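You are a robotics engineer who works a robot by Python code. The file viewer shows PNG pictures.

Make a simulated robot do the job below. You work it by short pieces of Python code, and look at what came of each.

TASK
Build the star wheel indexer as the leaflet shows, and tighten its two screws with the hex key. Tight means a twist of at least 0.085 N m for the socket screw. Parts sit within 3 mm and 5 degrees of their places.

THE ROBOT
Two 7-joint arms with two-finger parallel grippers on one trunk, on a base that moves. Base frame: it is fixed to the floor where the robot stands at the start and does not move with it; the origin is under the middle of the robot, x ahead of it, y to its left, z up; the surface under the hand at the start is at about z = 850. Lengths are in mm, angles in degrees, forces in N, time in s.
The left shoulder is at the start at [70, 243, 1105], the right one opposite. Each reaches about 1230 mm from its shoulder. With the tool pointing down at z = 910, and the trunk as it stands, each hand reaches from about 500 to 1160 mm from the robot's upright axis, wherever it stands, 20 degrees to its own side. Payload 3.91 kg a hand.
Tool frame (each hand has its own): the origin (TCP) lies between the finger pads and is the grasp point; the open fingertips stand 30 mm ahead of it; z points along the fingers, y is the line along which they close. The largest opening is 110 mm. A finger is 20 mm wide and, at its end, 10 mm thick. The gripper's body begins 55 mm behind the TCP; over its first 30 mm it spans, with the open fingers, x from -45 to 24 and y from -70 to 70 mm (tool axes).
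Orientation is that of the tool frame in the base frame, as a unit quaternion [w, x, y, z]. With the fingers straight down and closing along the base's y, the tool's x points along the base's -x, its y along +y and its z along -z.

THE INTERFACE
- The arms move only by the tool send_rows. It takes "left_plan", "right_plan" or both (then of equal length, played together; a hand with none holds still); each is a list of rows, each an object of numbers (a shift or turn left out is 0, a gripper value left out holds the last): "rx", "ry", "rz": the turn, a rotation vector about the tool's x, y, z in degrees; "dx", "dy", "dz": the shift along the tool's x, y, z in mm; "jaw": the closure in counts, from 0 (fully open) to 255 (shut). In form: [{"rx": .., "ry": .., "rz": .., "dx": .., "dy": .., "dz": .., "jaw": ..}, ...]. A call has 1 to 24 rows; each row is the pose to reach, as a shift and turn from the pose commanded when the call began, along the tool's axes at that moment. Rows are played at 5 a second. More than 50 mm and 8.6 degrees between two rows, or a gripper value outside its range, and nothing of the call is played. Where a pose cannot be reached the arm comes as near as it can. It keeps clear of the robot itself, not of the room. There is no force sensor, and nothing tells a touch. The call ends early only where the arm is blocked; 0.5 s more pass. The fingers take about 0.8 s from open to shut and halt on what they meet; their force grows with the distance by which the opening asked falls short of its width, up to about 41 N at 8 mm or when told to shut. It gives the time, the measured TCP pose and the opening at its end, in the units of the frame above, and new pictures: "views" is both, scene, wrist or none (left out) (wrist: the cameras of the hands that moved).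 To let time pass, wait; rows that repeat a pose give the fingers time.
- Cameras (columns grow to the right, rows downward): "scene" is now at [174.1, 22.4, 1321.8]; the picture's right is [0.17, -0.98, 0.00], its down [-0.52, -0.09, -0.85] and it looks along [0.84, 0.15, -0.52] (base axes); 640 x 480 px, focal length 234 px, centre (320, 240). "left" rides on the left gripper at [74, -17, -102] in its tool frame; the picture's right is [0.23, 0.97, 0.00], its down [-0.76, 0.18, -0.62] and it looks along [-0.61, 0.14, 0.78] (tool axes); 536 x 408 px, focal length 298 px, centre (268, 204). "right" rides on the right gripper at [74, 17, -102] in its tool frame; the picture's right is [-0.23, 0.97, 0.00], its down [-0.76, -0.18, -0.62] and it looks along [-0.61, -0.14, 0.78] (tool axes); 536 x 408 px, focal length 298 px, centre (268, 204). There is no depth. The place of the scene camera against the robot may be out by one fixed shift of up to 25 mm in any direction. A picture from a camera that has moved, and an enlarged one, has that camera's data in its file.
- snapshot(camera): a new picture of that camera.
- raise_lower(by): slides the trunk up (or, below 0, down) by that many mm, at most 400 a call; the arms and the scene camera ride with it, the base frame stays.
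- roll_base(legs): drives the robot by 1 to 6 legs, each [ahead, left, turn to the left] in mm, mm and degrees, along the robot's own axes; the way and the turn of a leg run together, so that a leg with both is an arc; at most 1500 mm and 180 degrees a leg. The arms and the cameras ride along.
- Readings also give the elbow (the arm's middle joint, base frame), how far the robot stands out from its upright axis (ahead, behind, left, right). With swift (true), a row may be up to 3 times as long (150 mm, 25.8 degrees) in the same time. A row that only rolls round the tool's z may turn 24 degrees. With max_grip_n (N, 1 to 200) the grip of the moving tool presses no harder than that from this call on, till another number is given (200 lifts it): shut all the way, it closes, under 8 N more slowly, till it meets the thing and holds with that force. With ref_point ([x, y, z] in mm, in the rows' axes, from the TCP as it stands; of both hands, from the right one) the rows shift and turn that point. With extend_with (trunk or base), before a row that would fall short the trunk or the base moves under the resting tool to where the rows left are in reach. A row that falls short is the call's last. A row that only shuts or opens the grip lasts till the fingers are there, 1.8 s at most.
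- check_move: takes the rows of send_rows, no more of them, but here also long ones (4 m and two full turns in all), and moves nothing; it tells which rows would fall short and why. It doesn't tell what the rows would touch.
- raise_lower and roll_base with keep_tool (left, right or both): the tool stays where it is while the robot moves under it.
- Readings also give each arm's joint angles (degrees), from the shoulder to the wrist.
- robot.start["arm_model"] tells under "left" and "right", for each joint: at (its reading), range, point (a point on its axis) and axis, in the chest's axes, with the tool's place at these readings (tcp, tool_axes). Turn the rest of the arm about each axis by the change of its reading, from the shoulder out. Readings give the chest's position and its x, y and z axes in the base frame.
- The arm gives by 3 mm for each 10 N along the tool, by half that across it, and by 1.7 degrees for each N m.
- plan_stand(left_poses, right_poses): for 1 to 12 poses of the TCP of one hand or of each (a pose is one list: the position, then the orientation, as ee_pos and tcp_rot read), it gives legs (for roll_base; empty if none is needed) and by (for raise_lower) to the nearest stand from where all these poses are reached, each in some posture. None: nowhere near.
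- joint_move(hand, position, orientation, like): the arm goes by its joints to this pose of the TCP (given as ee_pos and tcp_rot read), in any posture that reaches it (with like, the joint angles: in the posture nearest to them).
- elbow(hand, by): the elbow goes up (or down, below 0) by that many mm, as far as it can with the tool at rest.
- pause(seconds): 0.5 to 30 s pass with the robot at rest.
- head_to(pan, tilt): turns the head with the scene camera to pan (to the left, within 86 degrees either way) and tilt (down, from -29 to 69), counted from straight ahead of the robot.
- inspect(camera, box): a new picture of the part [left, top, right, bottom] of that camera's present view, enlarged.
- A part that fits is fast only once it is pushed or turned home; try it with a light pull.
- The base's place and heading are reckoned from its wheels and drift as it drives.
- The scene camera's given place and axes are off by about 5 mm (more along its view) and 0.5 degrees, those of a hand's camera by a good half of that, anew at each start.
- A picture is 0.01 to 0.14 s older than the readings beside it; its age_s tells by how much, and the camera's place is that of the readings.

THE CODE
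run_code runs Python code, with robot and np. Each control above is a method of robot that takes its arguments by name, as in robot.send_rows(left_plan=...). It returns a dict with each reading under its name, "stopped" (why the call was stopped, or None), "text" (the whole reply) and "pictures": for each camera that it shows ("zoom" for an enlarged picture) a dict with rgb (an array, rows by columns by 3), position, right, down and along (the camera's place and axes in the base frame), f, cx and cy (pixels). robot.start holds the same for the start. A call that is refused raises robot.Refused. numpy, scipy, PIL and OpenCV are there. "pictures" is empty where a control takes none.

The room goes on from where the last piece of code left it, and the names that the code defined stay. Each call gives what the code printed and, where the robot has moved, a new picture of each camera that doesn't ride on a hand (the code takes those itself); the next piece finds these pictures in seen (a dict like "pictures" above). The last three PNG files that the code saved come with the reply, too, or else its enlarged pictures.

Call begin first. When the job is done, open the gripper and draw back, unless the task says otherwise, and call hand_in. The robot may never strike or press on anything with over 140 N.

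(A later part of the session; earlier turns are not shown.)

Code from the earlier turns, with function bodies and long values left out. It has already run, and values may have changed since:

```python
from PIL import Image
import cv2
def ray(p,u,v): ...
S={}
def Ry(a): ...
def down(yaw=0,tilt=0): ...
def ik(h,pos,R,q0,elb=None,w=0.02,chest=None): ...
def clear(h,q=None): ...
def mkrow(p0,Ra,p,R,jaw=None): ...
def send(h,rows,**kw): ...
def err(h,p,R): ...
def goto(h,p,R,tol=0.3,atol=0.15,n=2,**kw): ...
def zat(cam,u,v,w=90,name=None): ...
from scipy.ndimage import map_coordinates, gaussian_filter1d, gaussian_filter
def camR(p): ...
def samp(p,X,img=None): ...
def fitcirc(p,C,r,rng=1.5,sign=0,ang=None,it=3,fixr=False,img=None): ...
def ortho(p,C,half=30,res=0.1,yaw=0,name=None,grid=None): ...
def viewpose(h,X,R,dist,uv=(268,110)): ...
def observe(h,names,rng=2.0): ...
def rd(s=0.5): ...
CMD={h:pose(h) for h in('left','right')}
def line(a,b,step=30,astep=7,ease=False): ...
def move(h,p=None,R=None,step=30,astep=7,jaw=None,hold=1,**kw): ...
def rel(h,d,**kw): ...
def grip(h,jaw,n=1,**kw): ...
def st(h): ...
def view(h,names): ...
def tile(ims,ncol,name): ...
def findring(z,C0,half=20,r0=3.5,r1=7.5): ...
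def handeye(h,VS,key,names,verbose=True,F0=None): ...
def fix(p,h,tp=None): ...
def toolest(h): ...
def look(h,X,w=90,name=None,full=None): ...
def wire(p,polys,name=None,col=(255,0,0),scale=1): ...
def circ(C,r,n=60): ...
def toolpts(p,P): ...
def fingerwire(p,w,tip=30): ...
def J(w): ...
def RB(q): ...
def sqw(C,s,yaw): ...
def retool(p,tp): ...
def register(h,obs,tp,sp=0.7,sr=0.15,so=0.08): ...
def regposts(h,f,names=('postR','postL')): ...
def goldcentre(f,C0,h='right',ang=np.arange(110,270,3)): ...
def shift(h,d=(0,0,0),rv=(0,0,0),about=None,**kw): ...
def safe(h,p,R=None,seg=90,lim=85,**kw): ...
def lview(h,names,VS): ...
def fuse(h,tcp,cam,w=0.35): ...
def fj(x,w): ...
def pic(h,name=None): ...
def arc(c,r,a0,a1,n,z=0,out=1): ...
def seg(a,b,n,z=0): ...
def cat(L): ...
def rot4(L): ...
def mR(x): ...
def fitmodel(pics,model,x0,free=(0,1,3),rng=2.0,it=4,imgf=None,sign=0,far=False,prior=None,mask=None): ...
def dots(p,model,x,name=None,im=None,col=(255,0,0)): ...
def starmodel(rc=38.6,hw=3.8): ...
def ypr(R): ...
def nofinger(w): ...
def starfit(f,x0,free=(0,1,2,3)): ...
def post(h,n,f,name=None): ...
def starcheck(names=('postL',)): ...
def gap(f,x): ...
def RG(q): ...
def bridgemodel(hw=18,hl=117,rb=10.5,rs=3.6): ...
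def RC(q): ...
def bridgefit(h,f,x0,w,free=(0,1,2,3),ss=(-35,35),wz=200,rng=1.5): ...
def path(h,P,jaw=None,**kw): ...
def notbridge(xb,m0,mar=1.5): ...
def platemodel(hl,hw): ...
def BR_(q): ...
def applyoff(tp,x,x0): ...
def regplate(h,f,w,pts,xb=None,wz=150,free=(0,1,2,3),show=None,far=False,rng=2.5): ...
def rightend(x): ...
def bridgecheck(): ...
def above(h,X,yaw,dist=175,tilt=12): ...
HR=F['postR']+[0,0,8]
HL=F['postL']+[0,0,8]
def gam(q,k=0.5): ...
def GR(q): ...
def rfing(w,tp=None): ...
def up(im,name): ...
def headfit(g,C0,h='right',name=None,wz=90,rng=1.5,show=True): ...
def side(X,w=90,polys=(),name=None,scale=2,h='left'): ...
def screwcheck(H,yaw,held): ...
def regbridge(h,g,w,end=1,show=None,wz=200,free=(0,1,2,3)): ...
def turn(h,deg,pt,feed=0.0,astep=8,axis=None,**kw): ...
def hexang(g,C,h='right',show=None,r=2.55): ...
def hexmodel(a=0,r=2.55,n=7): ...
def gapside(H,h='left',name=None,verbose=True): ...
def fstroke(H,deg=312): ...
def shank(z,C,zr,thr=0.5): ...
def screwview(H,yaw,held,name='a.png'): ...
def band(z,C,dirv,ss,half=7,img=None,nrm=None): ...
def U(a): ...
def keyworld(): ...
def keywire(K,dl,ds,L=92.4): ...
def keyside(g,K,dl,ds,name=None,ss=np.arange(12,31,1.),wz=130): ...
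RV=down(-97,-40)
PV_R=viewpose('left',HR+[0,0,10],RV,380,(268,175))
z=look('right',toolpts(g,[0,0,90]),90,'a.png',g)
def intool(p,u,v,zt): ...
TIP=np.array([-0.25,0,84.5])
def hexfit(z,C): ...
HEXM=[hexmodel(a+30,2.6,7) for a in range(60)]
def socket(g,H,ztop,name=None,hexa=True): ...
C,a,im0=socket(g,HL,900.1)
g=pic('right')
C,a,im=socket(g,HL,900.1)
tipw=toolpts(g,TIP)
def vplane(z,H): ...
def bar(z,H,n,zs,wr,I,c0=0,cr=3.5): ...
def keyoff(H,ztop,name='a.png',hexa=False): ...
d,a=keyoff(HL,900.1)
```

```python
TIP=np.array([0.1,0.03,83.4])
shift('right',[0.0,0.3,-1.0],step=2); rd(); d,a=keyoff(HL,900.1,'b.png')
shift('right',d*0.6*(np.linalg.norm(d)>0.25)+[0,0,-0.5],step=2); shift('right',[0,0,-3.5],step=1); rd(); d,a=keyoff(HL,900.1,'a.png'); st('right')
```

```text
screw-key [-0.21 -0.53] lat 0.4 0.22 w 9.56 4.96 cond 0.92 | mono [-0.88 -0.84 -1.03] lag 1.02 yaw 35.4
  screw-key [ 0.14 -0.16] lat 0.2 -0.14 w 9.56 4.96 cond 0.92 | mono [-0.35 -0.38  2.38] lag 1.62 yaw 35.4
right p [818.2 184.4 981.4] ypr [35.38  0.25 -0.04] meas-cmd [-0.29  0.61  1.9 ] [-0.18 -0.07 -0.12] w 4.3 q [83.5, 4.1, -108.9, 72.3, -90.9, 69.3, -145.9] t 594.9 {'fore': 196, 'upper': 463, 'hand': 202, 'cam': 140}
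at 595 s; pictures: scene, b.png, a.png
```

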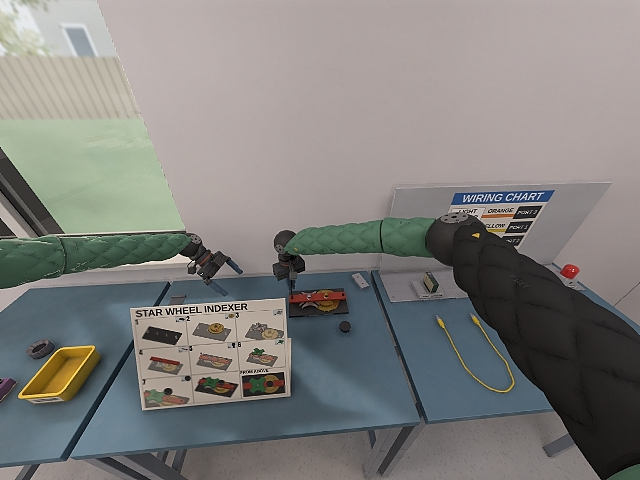

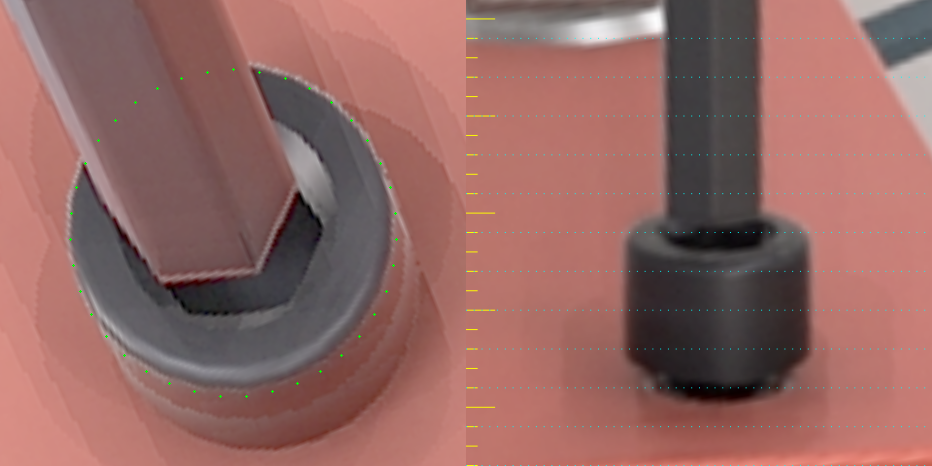

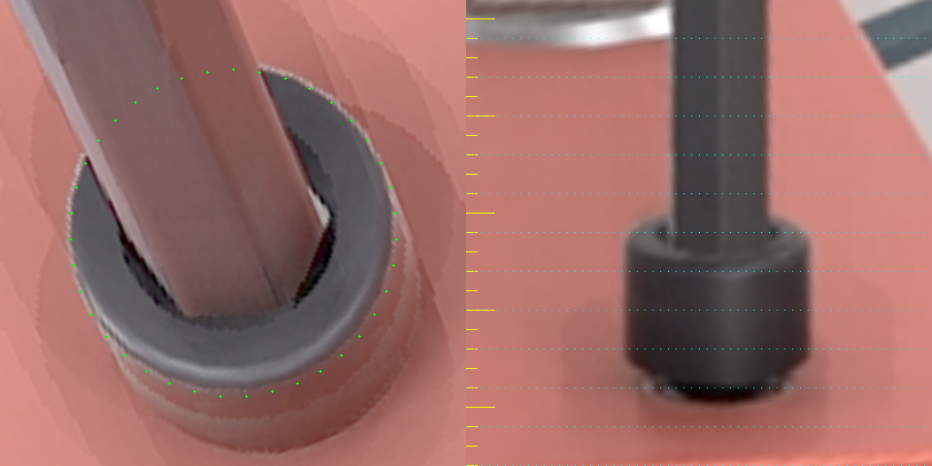

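```python
def keytwist(g=None,save_=None):
    g=g or pic('right'); P,R=g['tool']; K=toolpts(g,[0,0,-9]); z=retool(look('right',K+25*R[:,0],110,full=g),g['tool'])
    return z
def shortarm(z):
    """small patch round the short arm's end, in the tool's own frame"""
    P,R=z['tool']; a=np.arange(42,18,-0.05); b=np.arange(-10,10,0.05)
    X=toolpts(z,np.stack(np.broadcast_arrays(a[:,None],b[None,:],-9.0),-1).reshape(-1,3)).reshape(len(a),len(b),3)
    im=samp(gam(z,0.6),X).clip(0,255).astype('uint8').copy(); im[::6,200]=(0,255,0); return im
shift('right',[0,0,-1.5],step=1); rd(); st('right')
SA0=shortarm(keytwist()); ims=[SA0]; sv=[gapside(HL,verbose=False)]
for i in range(3):
    r=turn('right',-100,TIP,feed=0.28); rd(); st('right')
    ims.append(shortarm(keytwist())); sv.append(gapside(HL,verbose=False))
    if r['stopped'] or S['right_width']>5.2: break
tile(ims,4,'a.png'); tile(sv,4,'b.png')
```

```text
right p [817.4 182.6 979.5] ypr [35.53  0.14 -0.07] meas-cmd [-1.09 -1.19  1.5 ] [-0.14 -0.18  0.03] w 4.3 q [83.4, 4.1, -109.0, 72.3, -91.0, 69.2, -145.9] t 596.2 {'fore': 195, 'upper': 463, 'hand': 201, 'cam': 139}
right p [817.6 182.4 979.2] ypr [-64.58   0.13  -0.22] meas-cmd [-0.81 -1.26  1.48] [ 0.03  0.01 -0.08] w 4.3 q [83.7, 3.9, -109.6, 72.1, -90.4, 68.7, -45.9] t 599.6 {'fore': 194, 'upper': 463, 'hand': 201, 'cam': 181}
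right p [818.4 183.3 979.6] ypr [-164.49    0.14   -0.21] meas-cmd [ 0.11 -0.46  2.16] [ 0.24 -0.33  0.01] w 4.3 q [84.3, 4.1, -110.0, 72.8, -90.2, 68.2, 54.4] t 603.0 {'fore': 194, 'upper': 466, 'hand': 199, 'cam': 272}
right p [819.8 183.5 978.3] ypr [95.27  0.07  0.25] meas-cmd [ 1.39 -0.36  1.14] [-0.09 -0.01 -0.23] w 4.3 q [83.9, 3.8, -109.9, 72.0, -89.9, 68.4, 154.0] t 606.4 {'fore': 194, 'upper': 463, 'hand': 201, 'cam': 210}
at 606 s; pictures: scene, a.png, b.png
```

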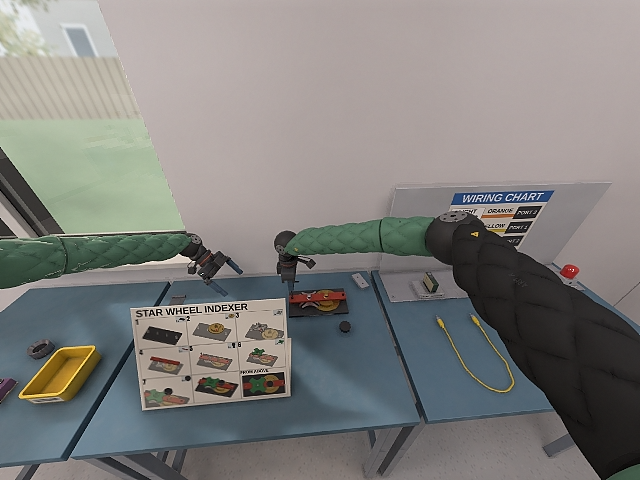

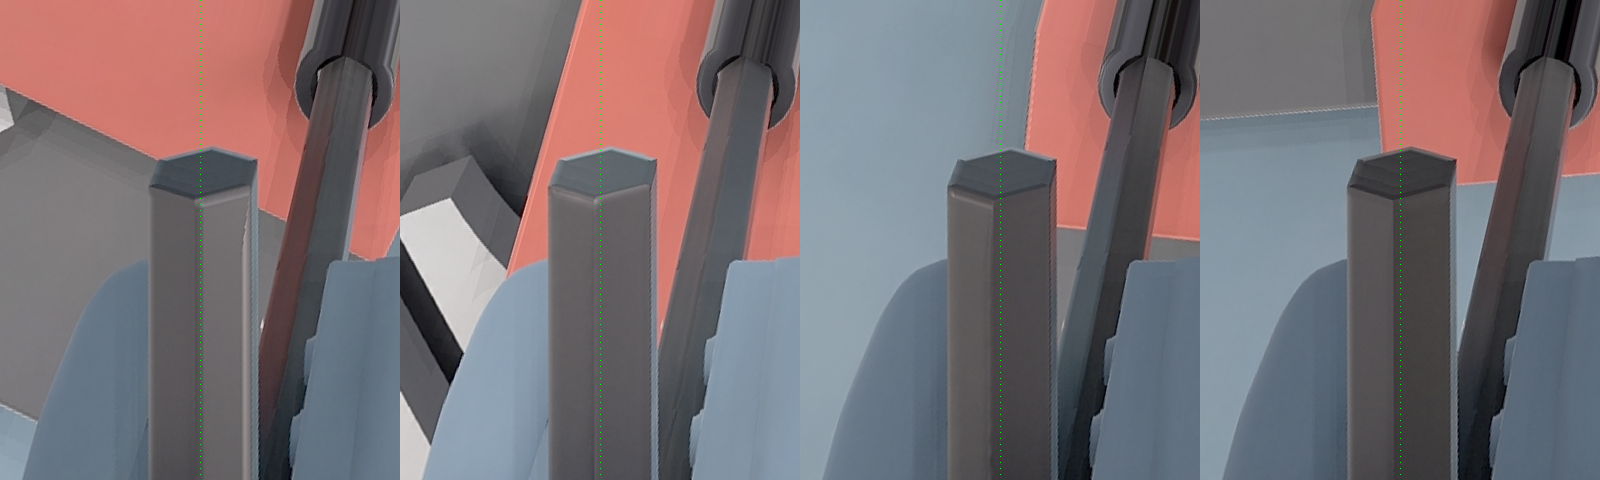

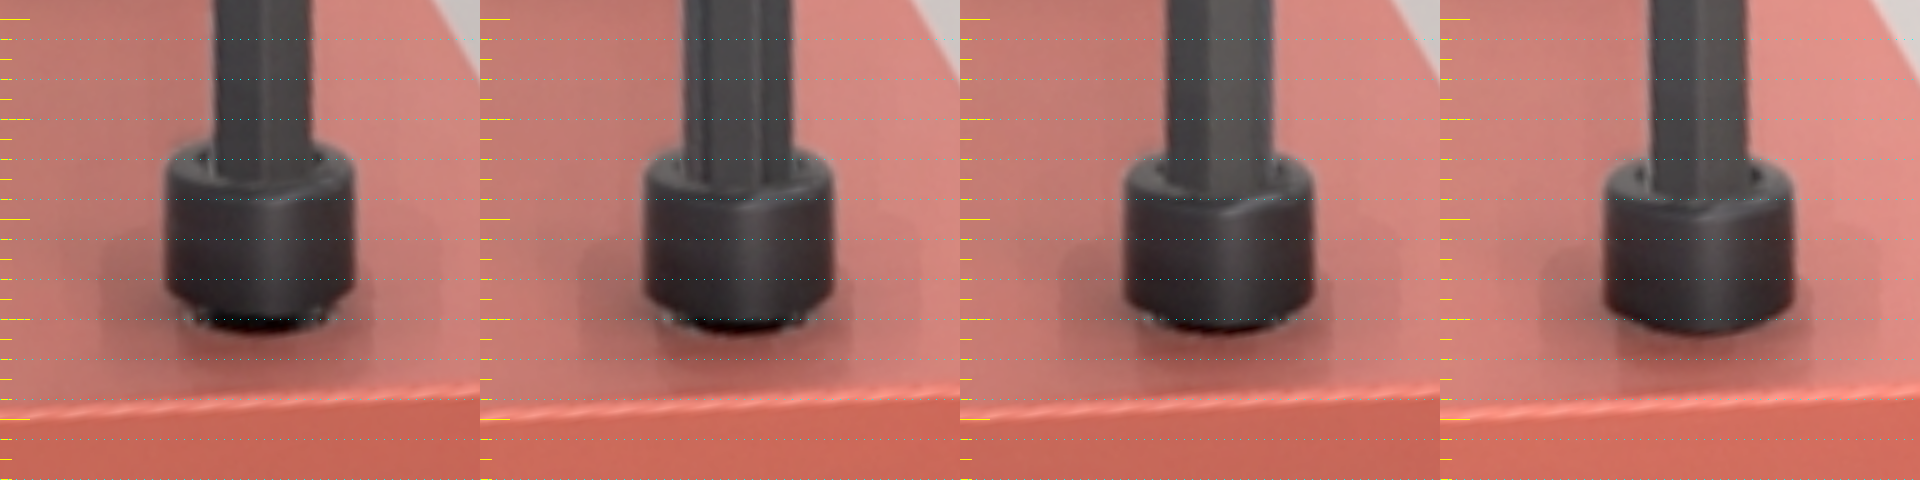

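```python
def liftback(H,ztop,back=300):
    turn('right',1.5,TIP); shift('right',[0,0,11],step=2.5); turn('right',back,TIP,astep=20); rd()
    return keyoff(H,ztop,hexa=True)
d,a=liftback(HL,899.3); st('right')
```

```text
hex corner dir 43.0 score 15.7 0.3 0.2
  screw-key [ 0.68 -0.  ] lat 0.3 -0.68 w 9.56 5.0 cond 0.91 | mono [ 0.08 -0.29 -7.03] lag 1.56 yaw 36.7
right p [817.8 183.3 989.6] ypr [36.72  0.11  0.04] meas-cmd [-0.69 -0.5   1.44] [-0.04 -0.14 -0.27] w 4.3 q [84.2, 4.3, -108.7, 73.1, -90.5, 69.8, -146.8] t 612.9 {'fore': 197, 'upper': 466, 'hand': 199, 'cam': 138}
at 613 s; pictures: scene, a.png
```

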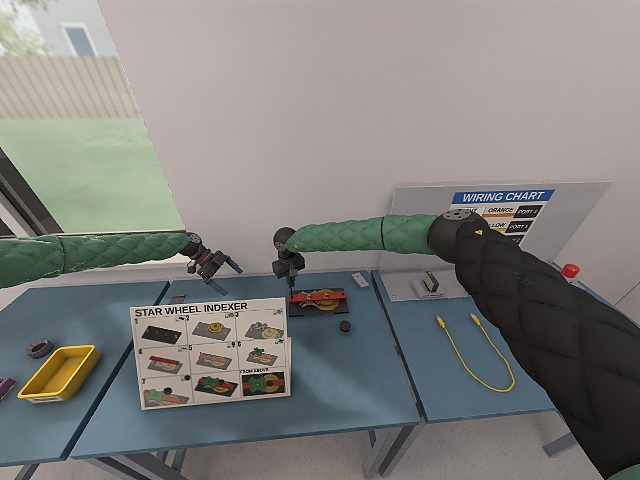

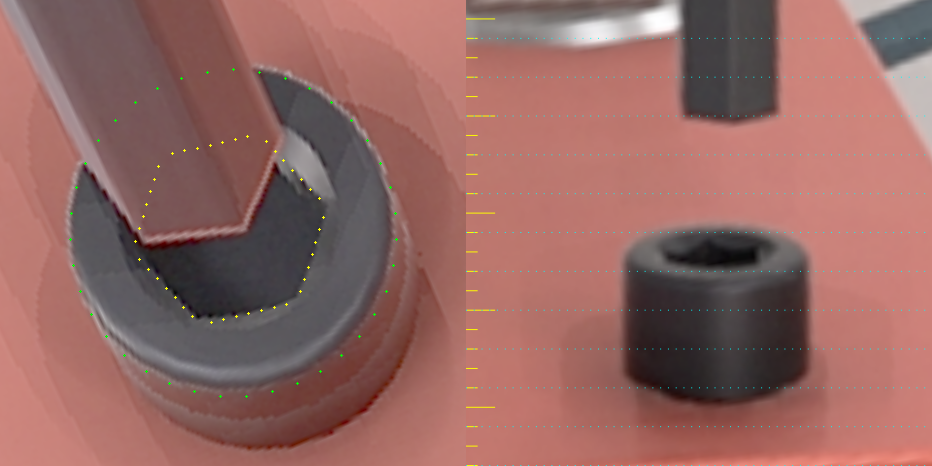

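```python
def enter(H,ztop,d,a,gap):
    y=ypr(CMD['right'][1])[0]; da=(a-y+30)%60-30; print('  roll',round(da,1))
    turn('right',da,TIP) if abs(da)>0.5 else None
    shift('right',d+[0,0,-(gap-1.3)],step=2); rd(); d,_=keyoff(H,ztop,'b.png')
    if np.linalg.norm(d)>0.3:
        shift('right',d*0.55); rd(); d,_=keyoff(H,ztop,'b.png')
    shift('right',d*0.4*(np.linalg.norm(d)>0.3)+[0,0,-0.5]); shift('right',[0,0,-3.0],step=1); rd(); d,_=keyoff(H,ztop,'a.png'); st('right')
enter(HL,899.3,d,a,7.1)
```

```text
roll 6.0
  screw-key [-0.87 -0.37] lat -0.16 0.88 w 9.56 5.24 cond 0.85 | mono [-1.63 -0.86 -0.13] lag 0.47 yaw 42.7
  screw-key [-0.29 -0.29] lat 0.09 0.3 w 9.56 5.2 cond 0.85 | mono [-0.94 -0.71 -0.5 ] lag 0.84 yaw 42.7
  screw-key [-0.06 -0.2 ] lat 0.14 0.06 w 9.56 5.28 cond 0.86 | mono [-0.85 -0.71  2.97] lag 0.86 yaw 42.7
right p [819.5 183.  979.4] ypr [42.71  0.2   0.45] meas-cmd [ 0.93 -0.48  0.54] [ 0.19  0.2  -0.29] w 4.3 q [83.5, 4.3, -108.6, 72.5, -90.7, 69.3, -153.4] t 619.3 {'fore': 195, 'upper': 463, 'hand': 201, 'cam': 146}
at 619 s; pictures: scene, b.png, a.png
```

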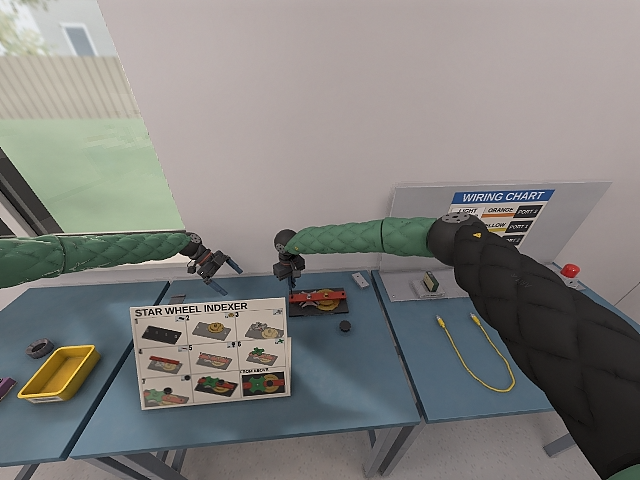

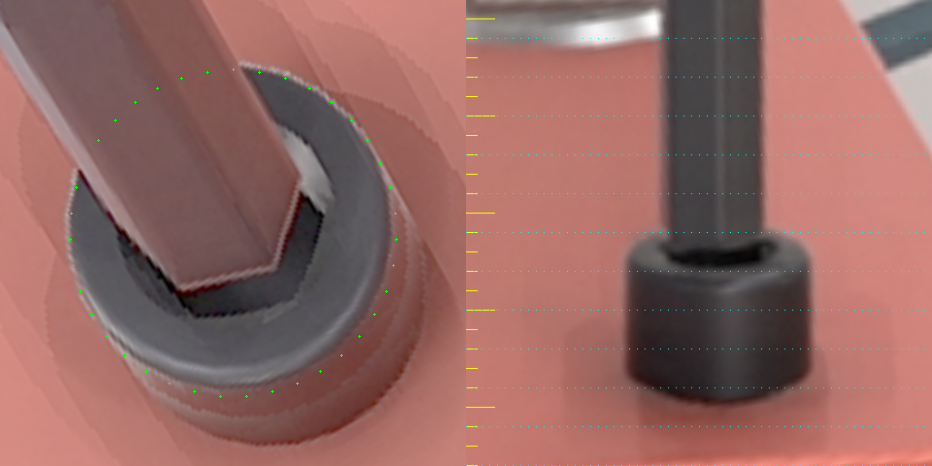

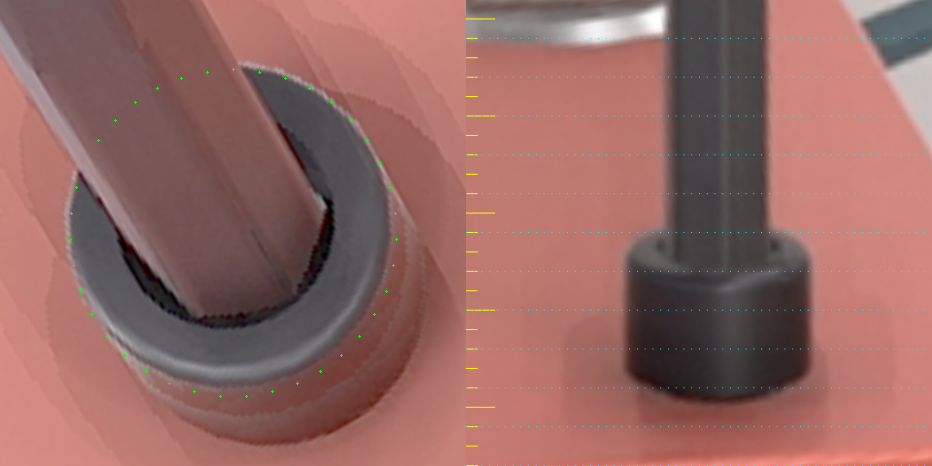

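```python
def twist():
    im=shortarm(keytwist()); I=im.astype(float); I[::6,200]=I[::6,199]
    pr=I[330:470].mean(0); G=np.linalg.norm(gaussian_filter1d(pr,1.5,axis=0,order=1),axis=1)
    # left edge of the short arm against the finger behind it
    b=pr[:,2]-pr[:,0]; gb=-gaussian_filter1d(b,1.5,order=1); j=60+gb[60:175].argmax()
    j=j+0.5*(gb[j-1]-gb[j+1])/(gb[j-1]-2*gb[j]+gb[j+1])
    return j,im
def drive(total,stepdeg,lim,base):
    done=0; out=[]
    while done<total-1e-6:
        r=turn('right',-stepdeg,TIP,feed=stepdeg/360); done+=stepdeg
        j,im=twist(); tw=np.degrees((base-j)*0.05/22); e,a=err('right',*CMD['right'])
        print(done,'twist',round(tw,2),'w',S['right_width'],'yawlag',round(-a[2],2),'zlag',round(-e[2],1),'q7',S['right_joint angles'][6]); out.append(im)
        if r['stopped'] or tw>lim or S['right_width']>5.0: break
    return done,out
shift('right',[0,0,-1.2],step=1); rd(); base,im=twist(); print(base)
done,ims=drive(160,40,0.5,base)
if done==160: done2,ims=drive(150,15,0.5,base)
tile([im]+ims[-3:],4,'a.png'); gapside(HL,name='b.png');
```

```text
147.3091989160834
40 twist -0.02 w 4.3 yawlag -0.25 zlag 1.3 q7 -112.9
80 twist 0.03 w 4.3 yawlag -0.2 zlag 0.9 q7 -73.5
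120 twist 0.05 w 4.3 yawlag -0.18 zlag 0.9 q7 -33.4
160 twist 0.07 w 4.3 yawlag -0.23 zlag 0.9 q7 7.2
15 twist 0.1 w 4.3 yawlag -0.1 zlag 1.1 q7 21.7
30 twist 0.1 w 4.3 yawlag 0.24 zlag 1.2 q7 36.6
45 twist 0.09 w 4.3 yawlag 0.06 zlag 1.1 q7 51.8
60 twist 0.08 w 4.3 yawlag -0.14 zlag 0.9 q7 67.2
75 twist 0.04 w 4.3 yawlag -0.17 zlag 1.3 q7 82.3
90 twist 0.03 w 4.3 yawlag -0.29 zlag 1.7 q7 96.7
105 twist 0.06 w 4.3 yawlag -0.31 zlag 1.7 q7 112.0
120 twist 0.18 w 4.5 yawlag 0.03 zlag 1.7 q7 126.8
135 twist 0.34 w 4.3 yawlag -0.02 zlag 1.8 q7 141.9
150 twist 0.66 w 4.4 yawlag 0.16 zlag 1.8 q7 156.7
  elev 18.8
at 634 s; pictures: scene, a.png, b.png
```

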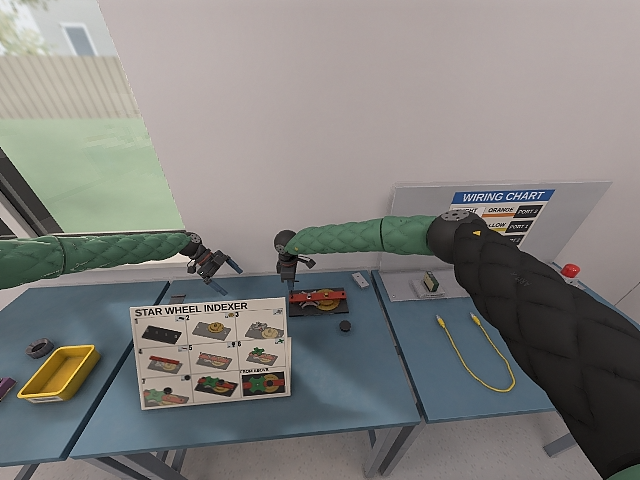

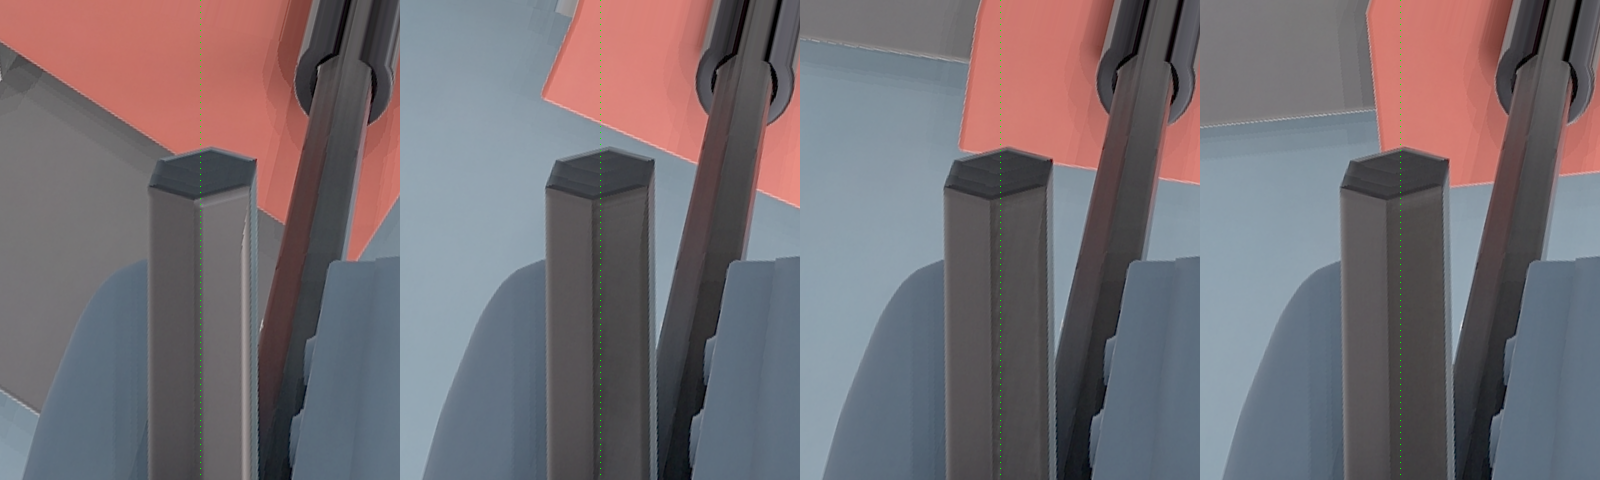

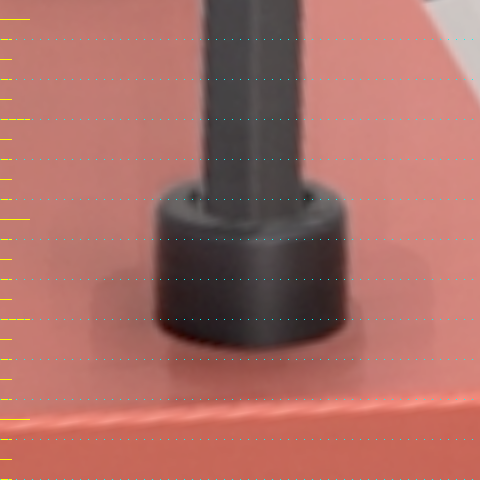

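```python
turn('right',5,TIP); j,im=twist(); print('unloaded twist',np.degrees((base-j)*0.05/22))
d,a=liftback(HL,898.4,back=300); st('right')
```

```text
unloaded twist 0.7147139747184544
  hex corner dir 39.0 score 18.5 0.3 0.2
  screw-key [ 0.45 -0.53] lat 0.69 -0.44 w 9.6 5.2 cond 0.88 | mono [-0.16 -0.88 -8.43] lag 2.43 yaw 39.6
right p [818.4 182.6 990.2] ypr [39.62  0.06  0.51] meas-cmd [-0.17 -0.88  2.4 ] [0.35 0.12 0.12] w 4.4 q [83.8, 4.6, -107.9, 73.1, -90.8, 70.0, -150.0] t 640.7 {'fore': 200, 'upper': 468, 'hand': 201, 'cam': 143}
at 641 s; pictures: scene, a.png
```

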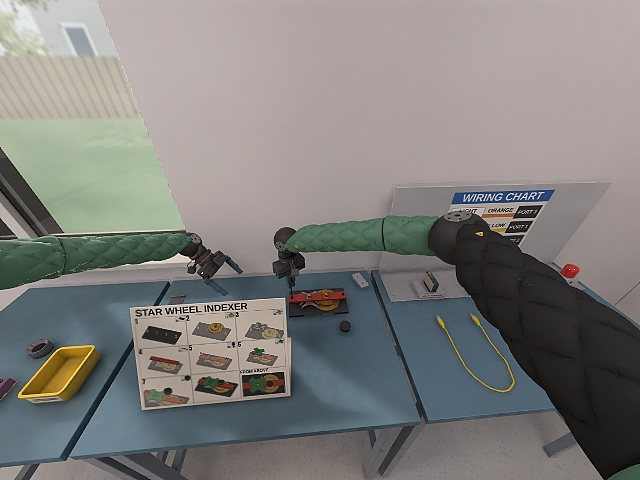

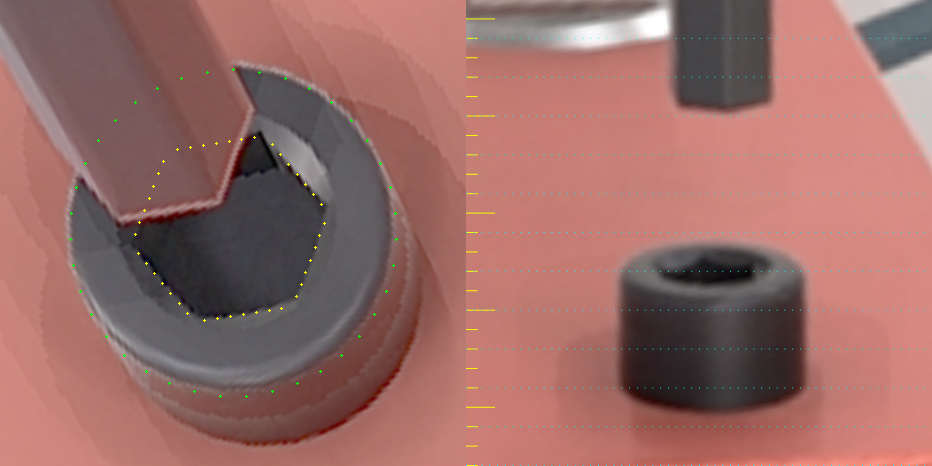

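```python
j,im=twist(); print('twist',np.degrees((base-j)*0.05/22))
g=pic('right'); z=look('right',toolpts(g,[0,0,88]),90,full=g)
def hexwire(g,tip):
    return [toolpts(g,np.array(tip)+np.array([[2.89*np.cos(t),2.89*np.sin(t),0] for t in np.radians(np.arange(-120,121,60))]))]
tile([cv2.resize(wire(gam(z,.7),hexwire(g,TIP),col=(0,255,0),scale=2)[200:680,336:736],(400,480)),im,SA0],3,'a.png')
```

```text
twist 0.5271977166447084
at 641 s; pictures: a.png
```

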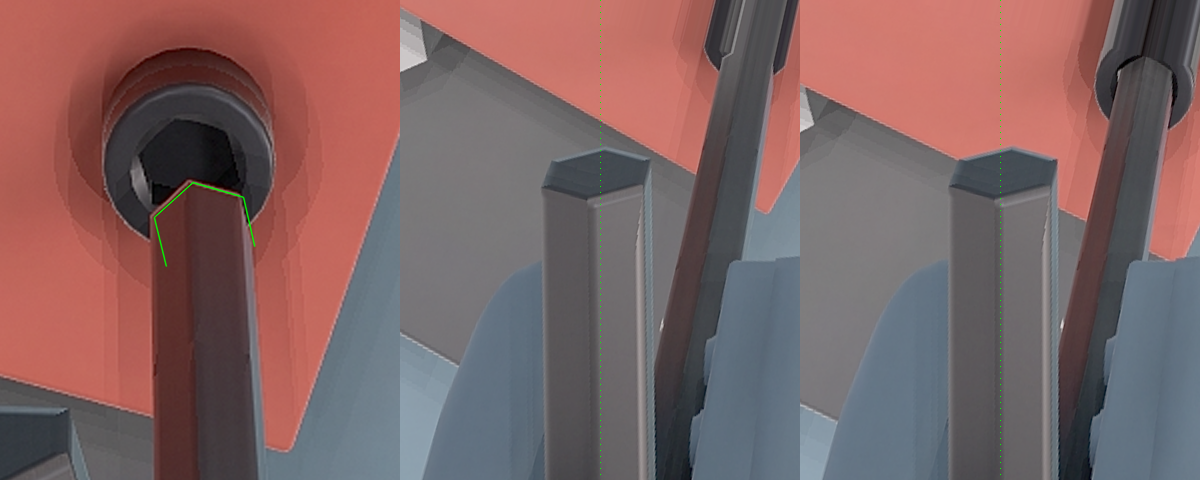

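```python
enter(HL,898.4,d,a,8.5)
shift('right',[0,0,-1.0],step=1); rd(); st('right')
```

```text
roll -0.5
  screw-key [-0.17  0.31] lat -0.35 0.16 w 9.56 5.08 cond 0.89 | mono [-0.51  0.12 -2.16] lag 3.36 yaw 39.1
  screw-key [-0.15  0.29] lat -0.33 0.14 w 9.6 5.08 cond 0.89 | mono [-0.45  0.12 -2.23] lag 3.43 yaw 39.1
  screw-key [-0.06  0.1 ] lat -0.12 0.06 w 9.56 5.04 cond 0.89 | mono [-0.53 -0.16  2.16] lag 2.54 yaw 39.1
right p [819.3 182.4 980.2] ypr [39.05 -0.18  0.18] meas-cmd [ 0.43 -0.83  3.1 ] [ 0.25 -0.28  0.05] w 4.4 q [83.1, 4.4, -108.2, 72.5, -91.4, 69.4, -149.7] t 646.8 {'fore': 194, 'upper': 463, 'hand': 201, 'cam': 143}
right p [818.  183.1 977.6] ypr [39.15 -0.29  0.14] meas-cmd [-0.87 -0.13  1.5 ] [ 0.29 -0.39  0.15] w 4.4 q [83.1, 4.5, -108.4, 72.8, -91.7, 69.2, -149.3] t 647.8 {'fore': 193, 'upper': 464, 'hand': 199, 'cam': 141}
at 648 s; pictures: scene, b.png, a.png
```

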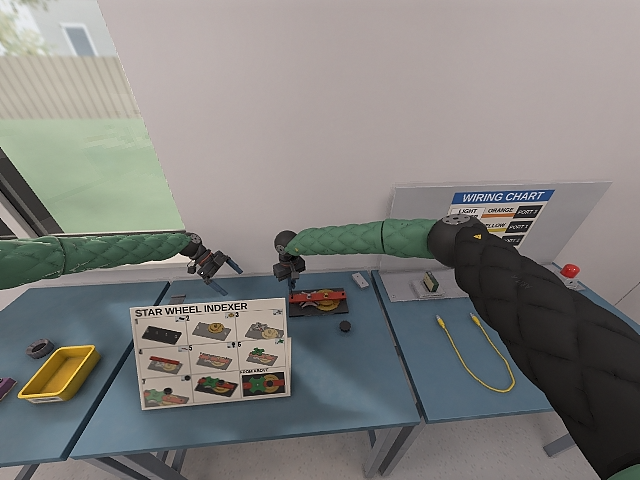

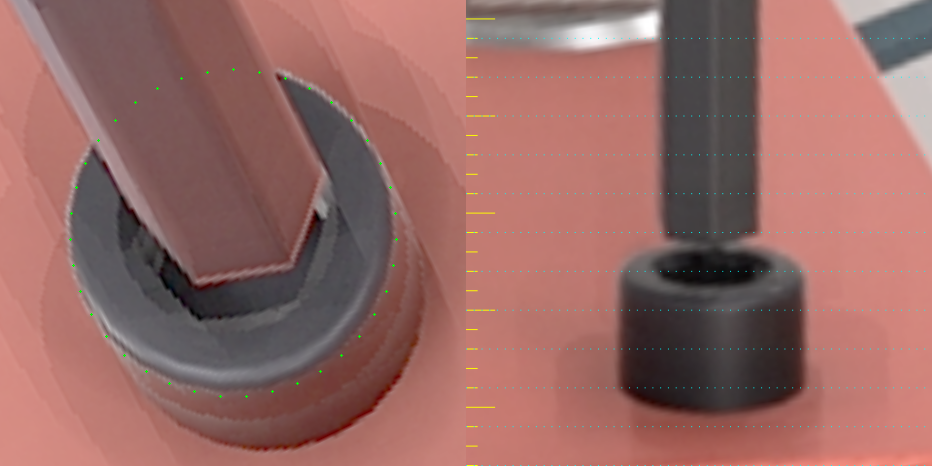

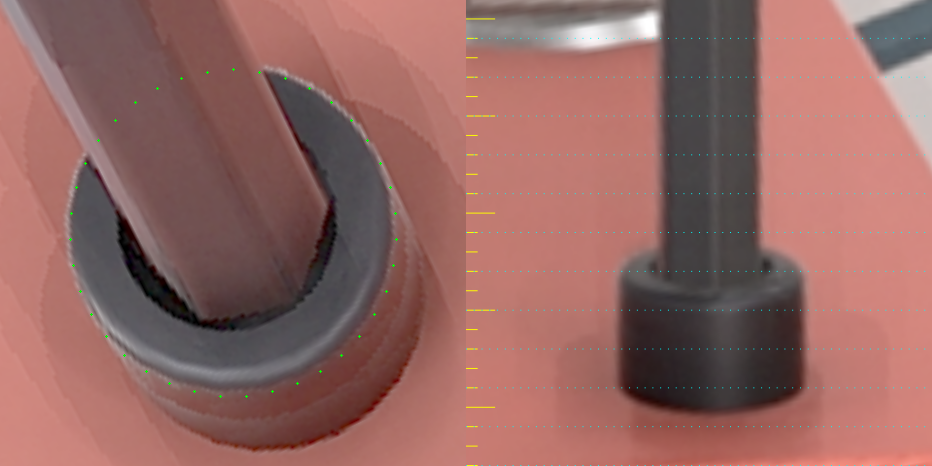

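```python
grip('right',255,max_grip_n=22); rd(); j,im0=twist(); print('twist',np.degrees((base-j)*0.05/22),S['right_width'])
zb0=look('left',HL+[0,0,0],160)
def drive(total,stepdeg,lim,base):
    done=0; out=[]
    while done<total-1e-6:
        r=turn('right',-stepdeg,TIP,feed=stepdeg/360); done+=stepdeg
        j,im=twist(); tw=np.degrees((base-j)*0.05/22); e,a=err('right',*CMD['right'])
        print(done,'twist',round(tw,2),'w',S['right_width'],'yawlag',round(-a[2],2),'zlag',round(-e[2],1),'q7',S['right_joint angles'][6]); out.append(im)
        if r['stopped'] or tw>lim or S['right_width']>5.6: break
    return done,out
done,ims=drive(50,5,3.0,base)
tile([im0]+ims[-3:],4,'a.png'); zb1=look('left',HL+[0,0,0],160); tile([zb0['rgb'][::-1,::-1],zb1['rgb'][::-1,::-1]],2,'b.png')
```

```text
twist 0.18901456067888409 4.4
5 twist 0.15 w 4.4 yawlag 0.08 zlag 1.9 q7 -144.8
10 twist 1.29 w 4.4 yawlag 0.07 zlag 1.9 q7 -139.8
15 twist 1.56 w 4.4 yawlag 0.13 zlag 1.9 q7 -134.7
20 twist 2.14 w 4.7 yawlag -0.0 zlag 1.9 q7 -129.6
25 twist 2.21 w 4.7 yawlag -0.33 zlag 1.9 q7 -124.5
30 twist 2.48 w 4.7 yawlag 0.18 zlag 2.3 q7 -119.5
35 twist 2.63 w 4.7 yawlag 0.13 zlag 2.3 q7 -114.8
40 twist 2.95 w 4.8 yawlag -0.03 zlag 1.8 q7 -109.7
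45 twist 3.64 w 4.8 yawlag 0.04 zlag 1.8 q7 -104.4
at 654 s; pictures: scene, a.png, b.png
```

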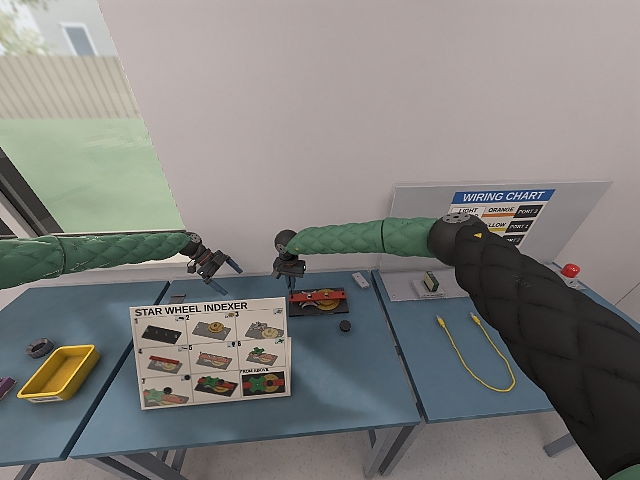

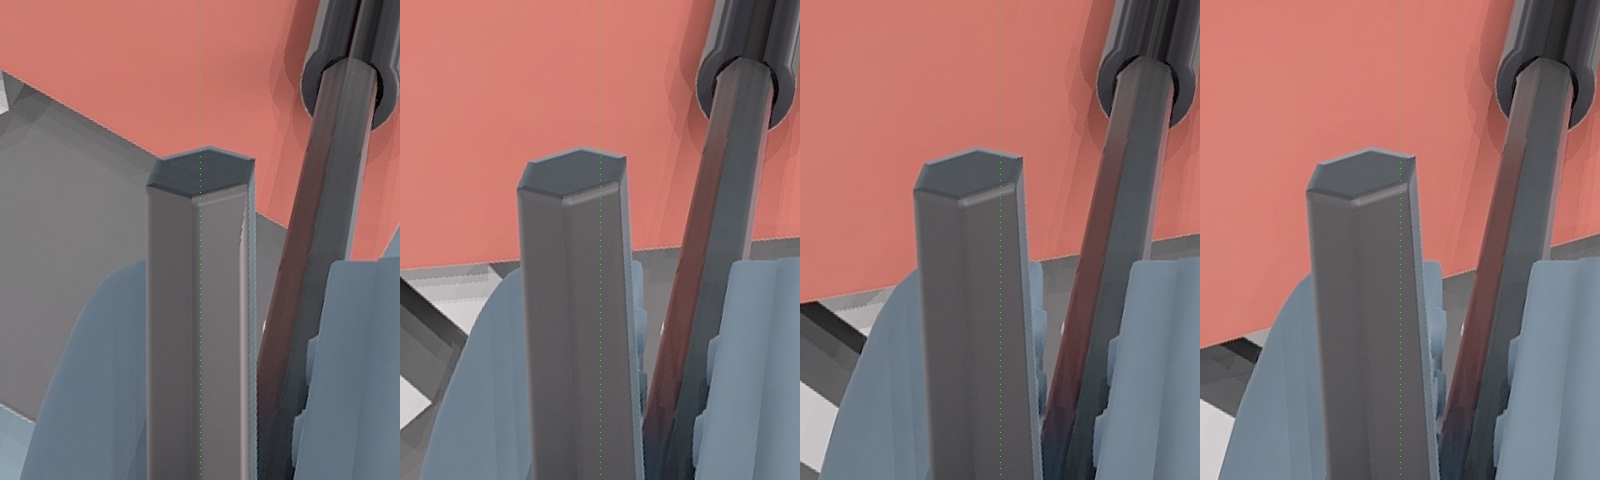

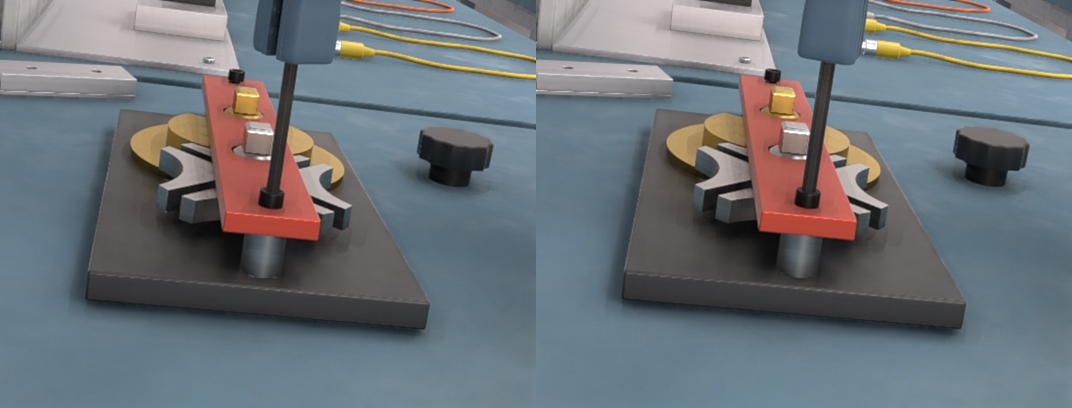

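```python
done,ims=drive(40,4,7.0,base)
tile([im0]+ims[-3:],4,'a.png')
```

```text
4 twist 3.8 w 5.0 yawlag 0.24 zlag 1.8 q7 -100.6
8 twist 3.85 w 5.0 yawlag 0.45 zlag 1.8 q7 -96.8
12 twist 4.23 w 5.0 yawlag 0.28 zlag 1.9 q7 -92.7
16 twist 5.11 w 5.1 yawlag 0.21 zlag 1.9 q7 -88.5
20 twist 5.34 w 5.1 yawlag 0.12 zlag 1.9 q7 -84.6
24 twist 6.29 w 5.1 yawlag 0.34 zlag 2.4 q7 -80.9
28 twist 8.52 w 5.3 yawlag 0.03 zlag 2.5 q7 -76.3
at 658 s; pictures: scene, a.png
```

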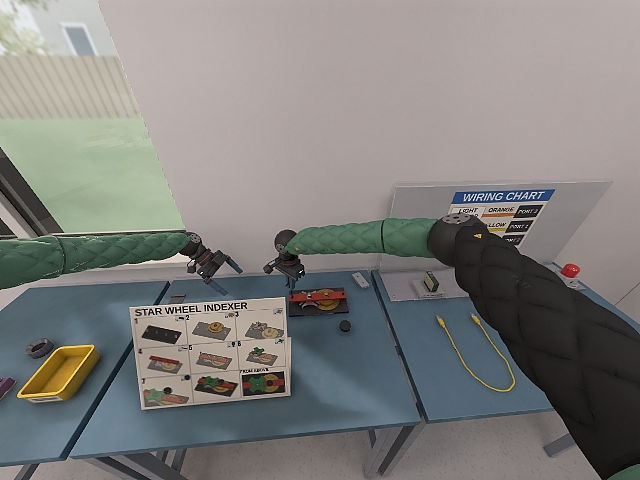

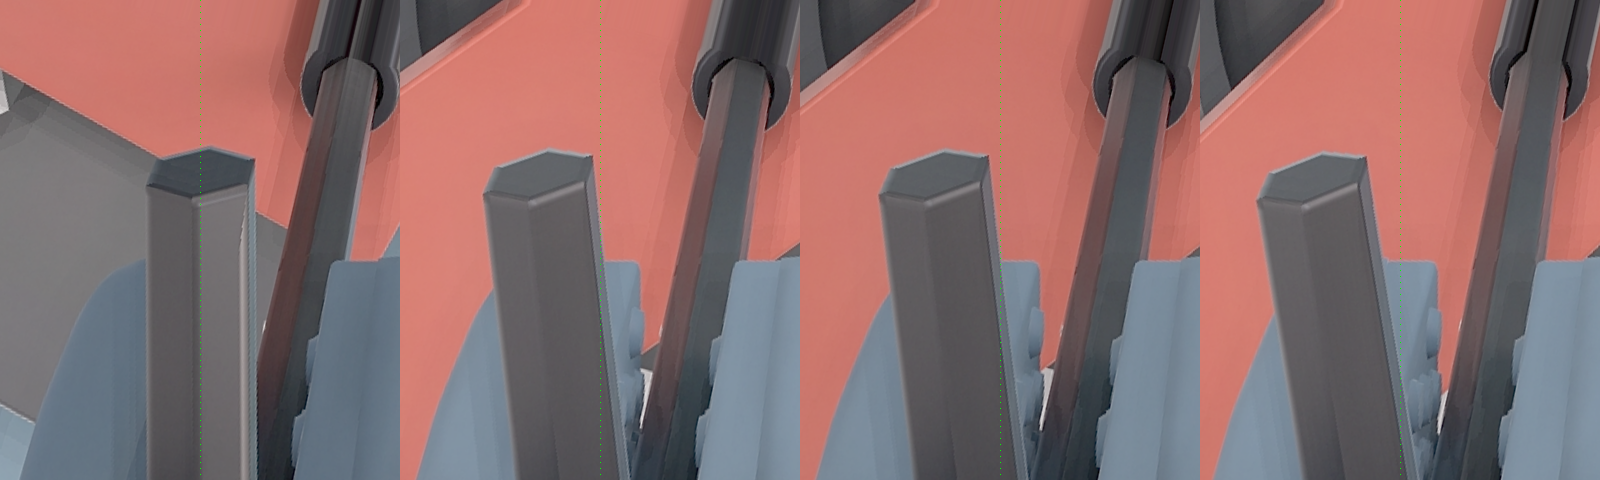

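```python
turn('right',8,TIP,astep=4); grip('right',255,max_grip_n=41); turn('right',4,TIP,astep=4); rd()
j,im=twist(); print('twist',np.degrees((base-j)*0.05/22),S['right_width'])
shift('right',[0,0,14],step=2.5); rd(); st('right')
j,im=twist(); print('twist',np.degrees((base-j)*0.05/22),S['right_width'])
g=pic('right'); z=look('right',toolpts(g,[0,0,88]),90,full=g); C,a,im2=socket(g,HL,898.3); A_LEFT=a
tile([cv2.resize(wire(gam(z,.7),hexwire(g,TIP),col=(0,255,0),scale=2)[200:680,336:736],(400,480)),im,cv2.resize(im2,(480,480))[:,40:440],gapside(HL)[:,40:440]],4,'a.png')
```

```text
twist 0.9263812807704234 4.6
right p [817.7 183.4 993.7] ypr [-22.37   0.29  -0.29] meas-cmd [-1.15  0.28  3.8 ] [-0.16  0.13 -0.37] w 4.6 q [84.1, 4.6, -107.9, 73.3, -90.7, 70.4, -87.9] t 662.7 {'fore': 202, 'upper': 469, 'hand': 202, 'cam': 139}
twist 0.7367562178554949 4.6
  hex corner dir 44.0 score 19.2 0.3 -0.1
  elev 18.8
at 663 s; pictures: scene, a.png
```

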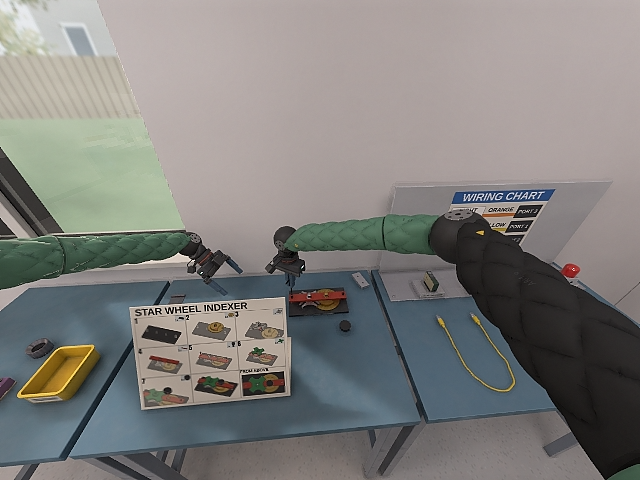

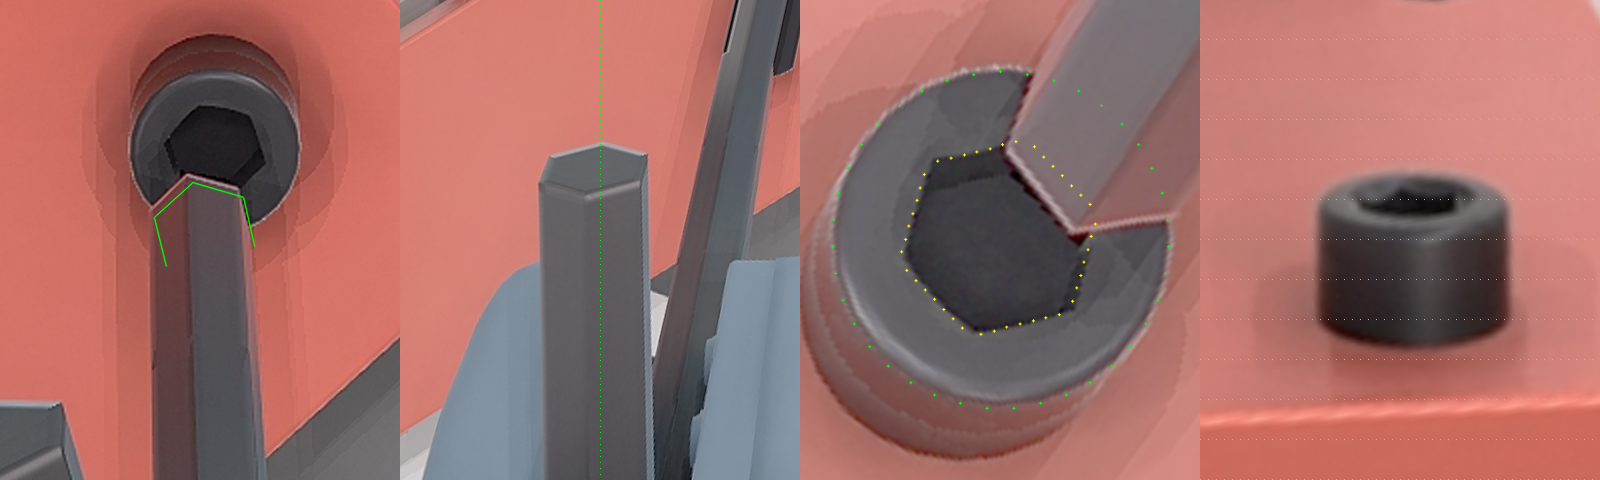

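```python
TIP=np.array([0.5,-0.03,83.4])
CMD['right']=(CMD['right'][0]+[-0.3,0,2.6],CMD['right'][1])
shift('right',[0,0,30],step=10); y=ypr(CMD['right'][1])[0]; RK=Ry(0.15)@down(15)
move('right',[HR[0],HR[1],1020],RK); move('right',[HR[0],HR[1],900+83.4+10],step=8); st('right')
print(safe('left',PV_R,RV)); rd(); st('left')
d,a=keyoff(HR,900.0,hexa=True)
```

```text
right p [853.5 -23.7 993.8] ypr [14.82  0.23  0.03] meas-cmd [-0.09 -0.22  0.4 ] [-0.03  0.08 -0.18] w 4.6 q [86.6, 22.3, -109.8, 82.5, -90.8, 68.3, -133.8] t 668.3 {'fore': 303, 'upper': 609, 'hand': 293, 'cam': 254}
True
left p [850.7 220.3 985.2] ypr [-97.07 -39.95  -0.02] meas-cmd [-1.63  0.83 -0.41] [ 0.05  0.01 -0.08] w 110.0 q [82.7, 43.8, -110.4, 81.2, 133.3, -49.8, -84.0] t 673.2 {'fore': 176, 'upper': 256, 'hand': 259, 'cam': 286}
  hex corner dir 25.0 score 17.2 0.3 0.0
  screw-key [0.73 0.46] lat -0.4 -0.74 w 9.56 5.36 cond 1.0 | mono [ 0.12  0.41 -9.37] lag -0.64 yaw 14.8
at 673 s; pictures: scene, a.png
```

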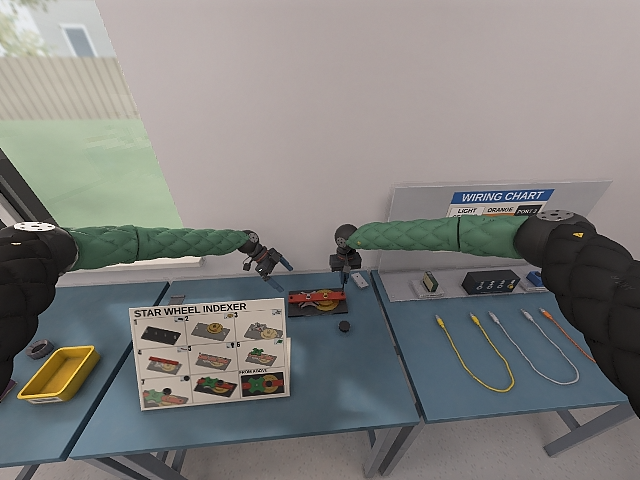

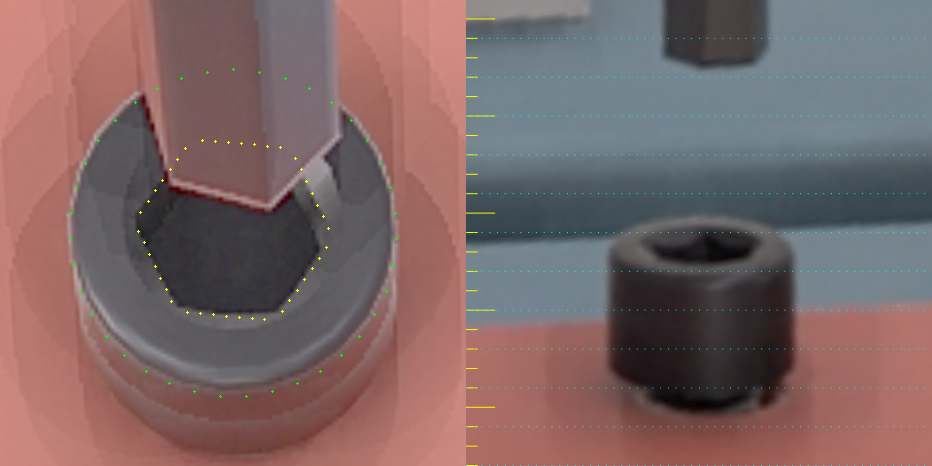

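```python
def keyoff(H,ztop,name='a.png',hexa=False):
    g=pic('right'); C,a,im=socket(g,H,ztop,hexa=hexa); tipw=toolpts(g,TIP)
    d1,n1=vplane(g,C); l1=(C-tipw)@n1
    z=look('left',H+[0,0,12],90); d2,n2=vplane(z,H); I=RC(z)
    cs,ws=bar(z,H,n2,np.arange(ztop-5,ztop-2.5,0.25),(9.0,10.4),I)
    zt=max(tipw[2]+2.5,ztop+6)
    ck,wk=bar(z,H,n2,np.arange(zt,zt+3,0.25),(4.5,6.1),np.asarray(z['rgb'],float).mean(2),cs)
    l2=cs-ck; d=np.r_[np.linalg.solve(np.array([n1[:2],n2[:2]]),[l1,l2]),0]
    print('  screw-key',d[:2],'lat',round(l1,2),round(l2,2),'w',ws,wk,'cond',round(abs(np.cross(n1,n2)[2]),2),'| mono',(C-tipw),'lag',round(g['tool'][0][2]-CMD['right'][0][2],2),'yaw',round(ypr(g['tool'][1])[0],1))
    tile([im,cv2.resize(gapside(H+[0,0,4],verbose=False),(466,466))],2,name); return d,a
enter(HR,900.0,d,25.5,9.6)
```

```text
roll 10.5
  screw-key [ 0.09 -0.75] lat 0.75 -0.08 w 9.56 5.08 cond 0.98 | mono [-0.32 -0.85 -2.11] lag 0.41 yaw 25.4
  screw-key [-0.33 -0.61] lat 0.51 0.34 w 9.56 5.12 cond 0.98 | mono [-0.7  -0.7  -2.41] lag 0.71 yaw 25.4
  screw-key [-0.1   0.13] lat -0.15 0.1 w 9.56 5.12 cond 0.97 | mono [-0.96 -0.1   2.65] lag -0.85 yaw 25.4
right p [854.2 -23.2 980.4] ypr [25.43  0.    0.  ] meas-cmd [-0.01  0.4  -1.2 ] [-0.   -0.15 -0.07] w 4.6 q [85.2, 21.7, -110.1, 81.3, -91.8, 67.4, -144.5] t 680.0 {'fore': 300, 'upper': 606, 'hand': 293, 'cam': 267}
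at 680 s; pictures: scene, b.png, a.png
```

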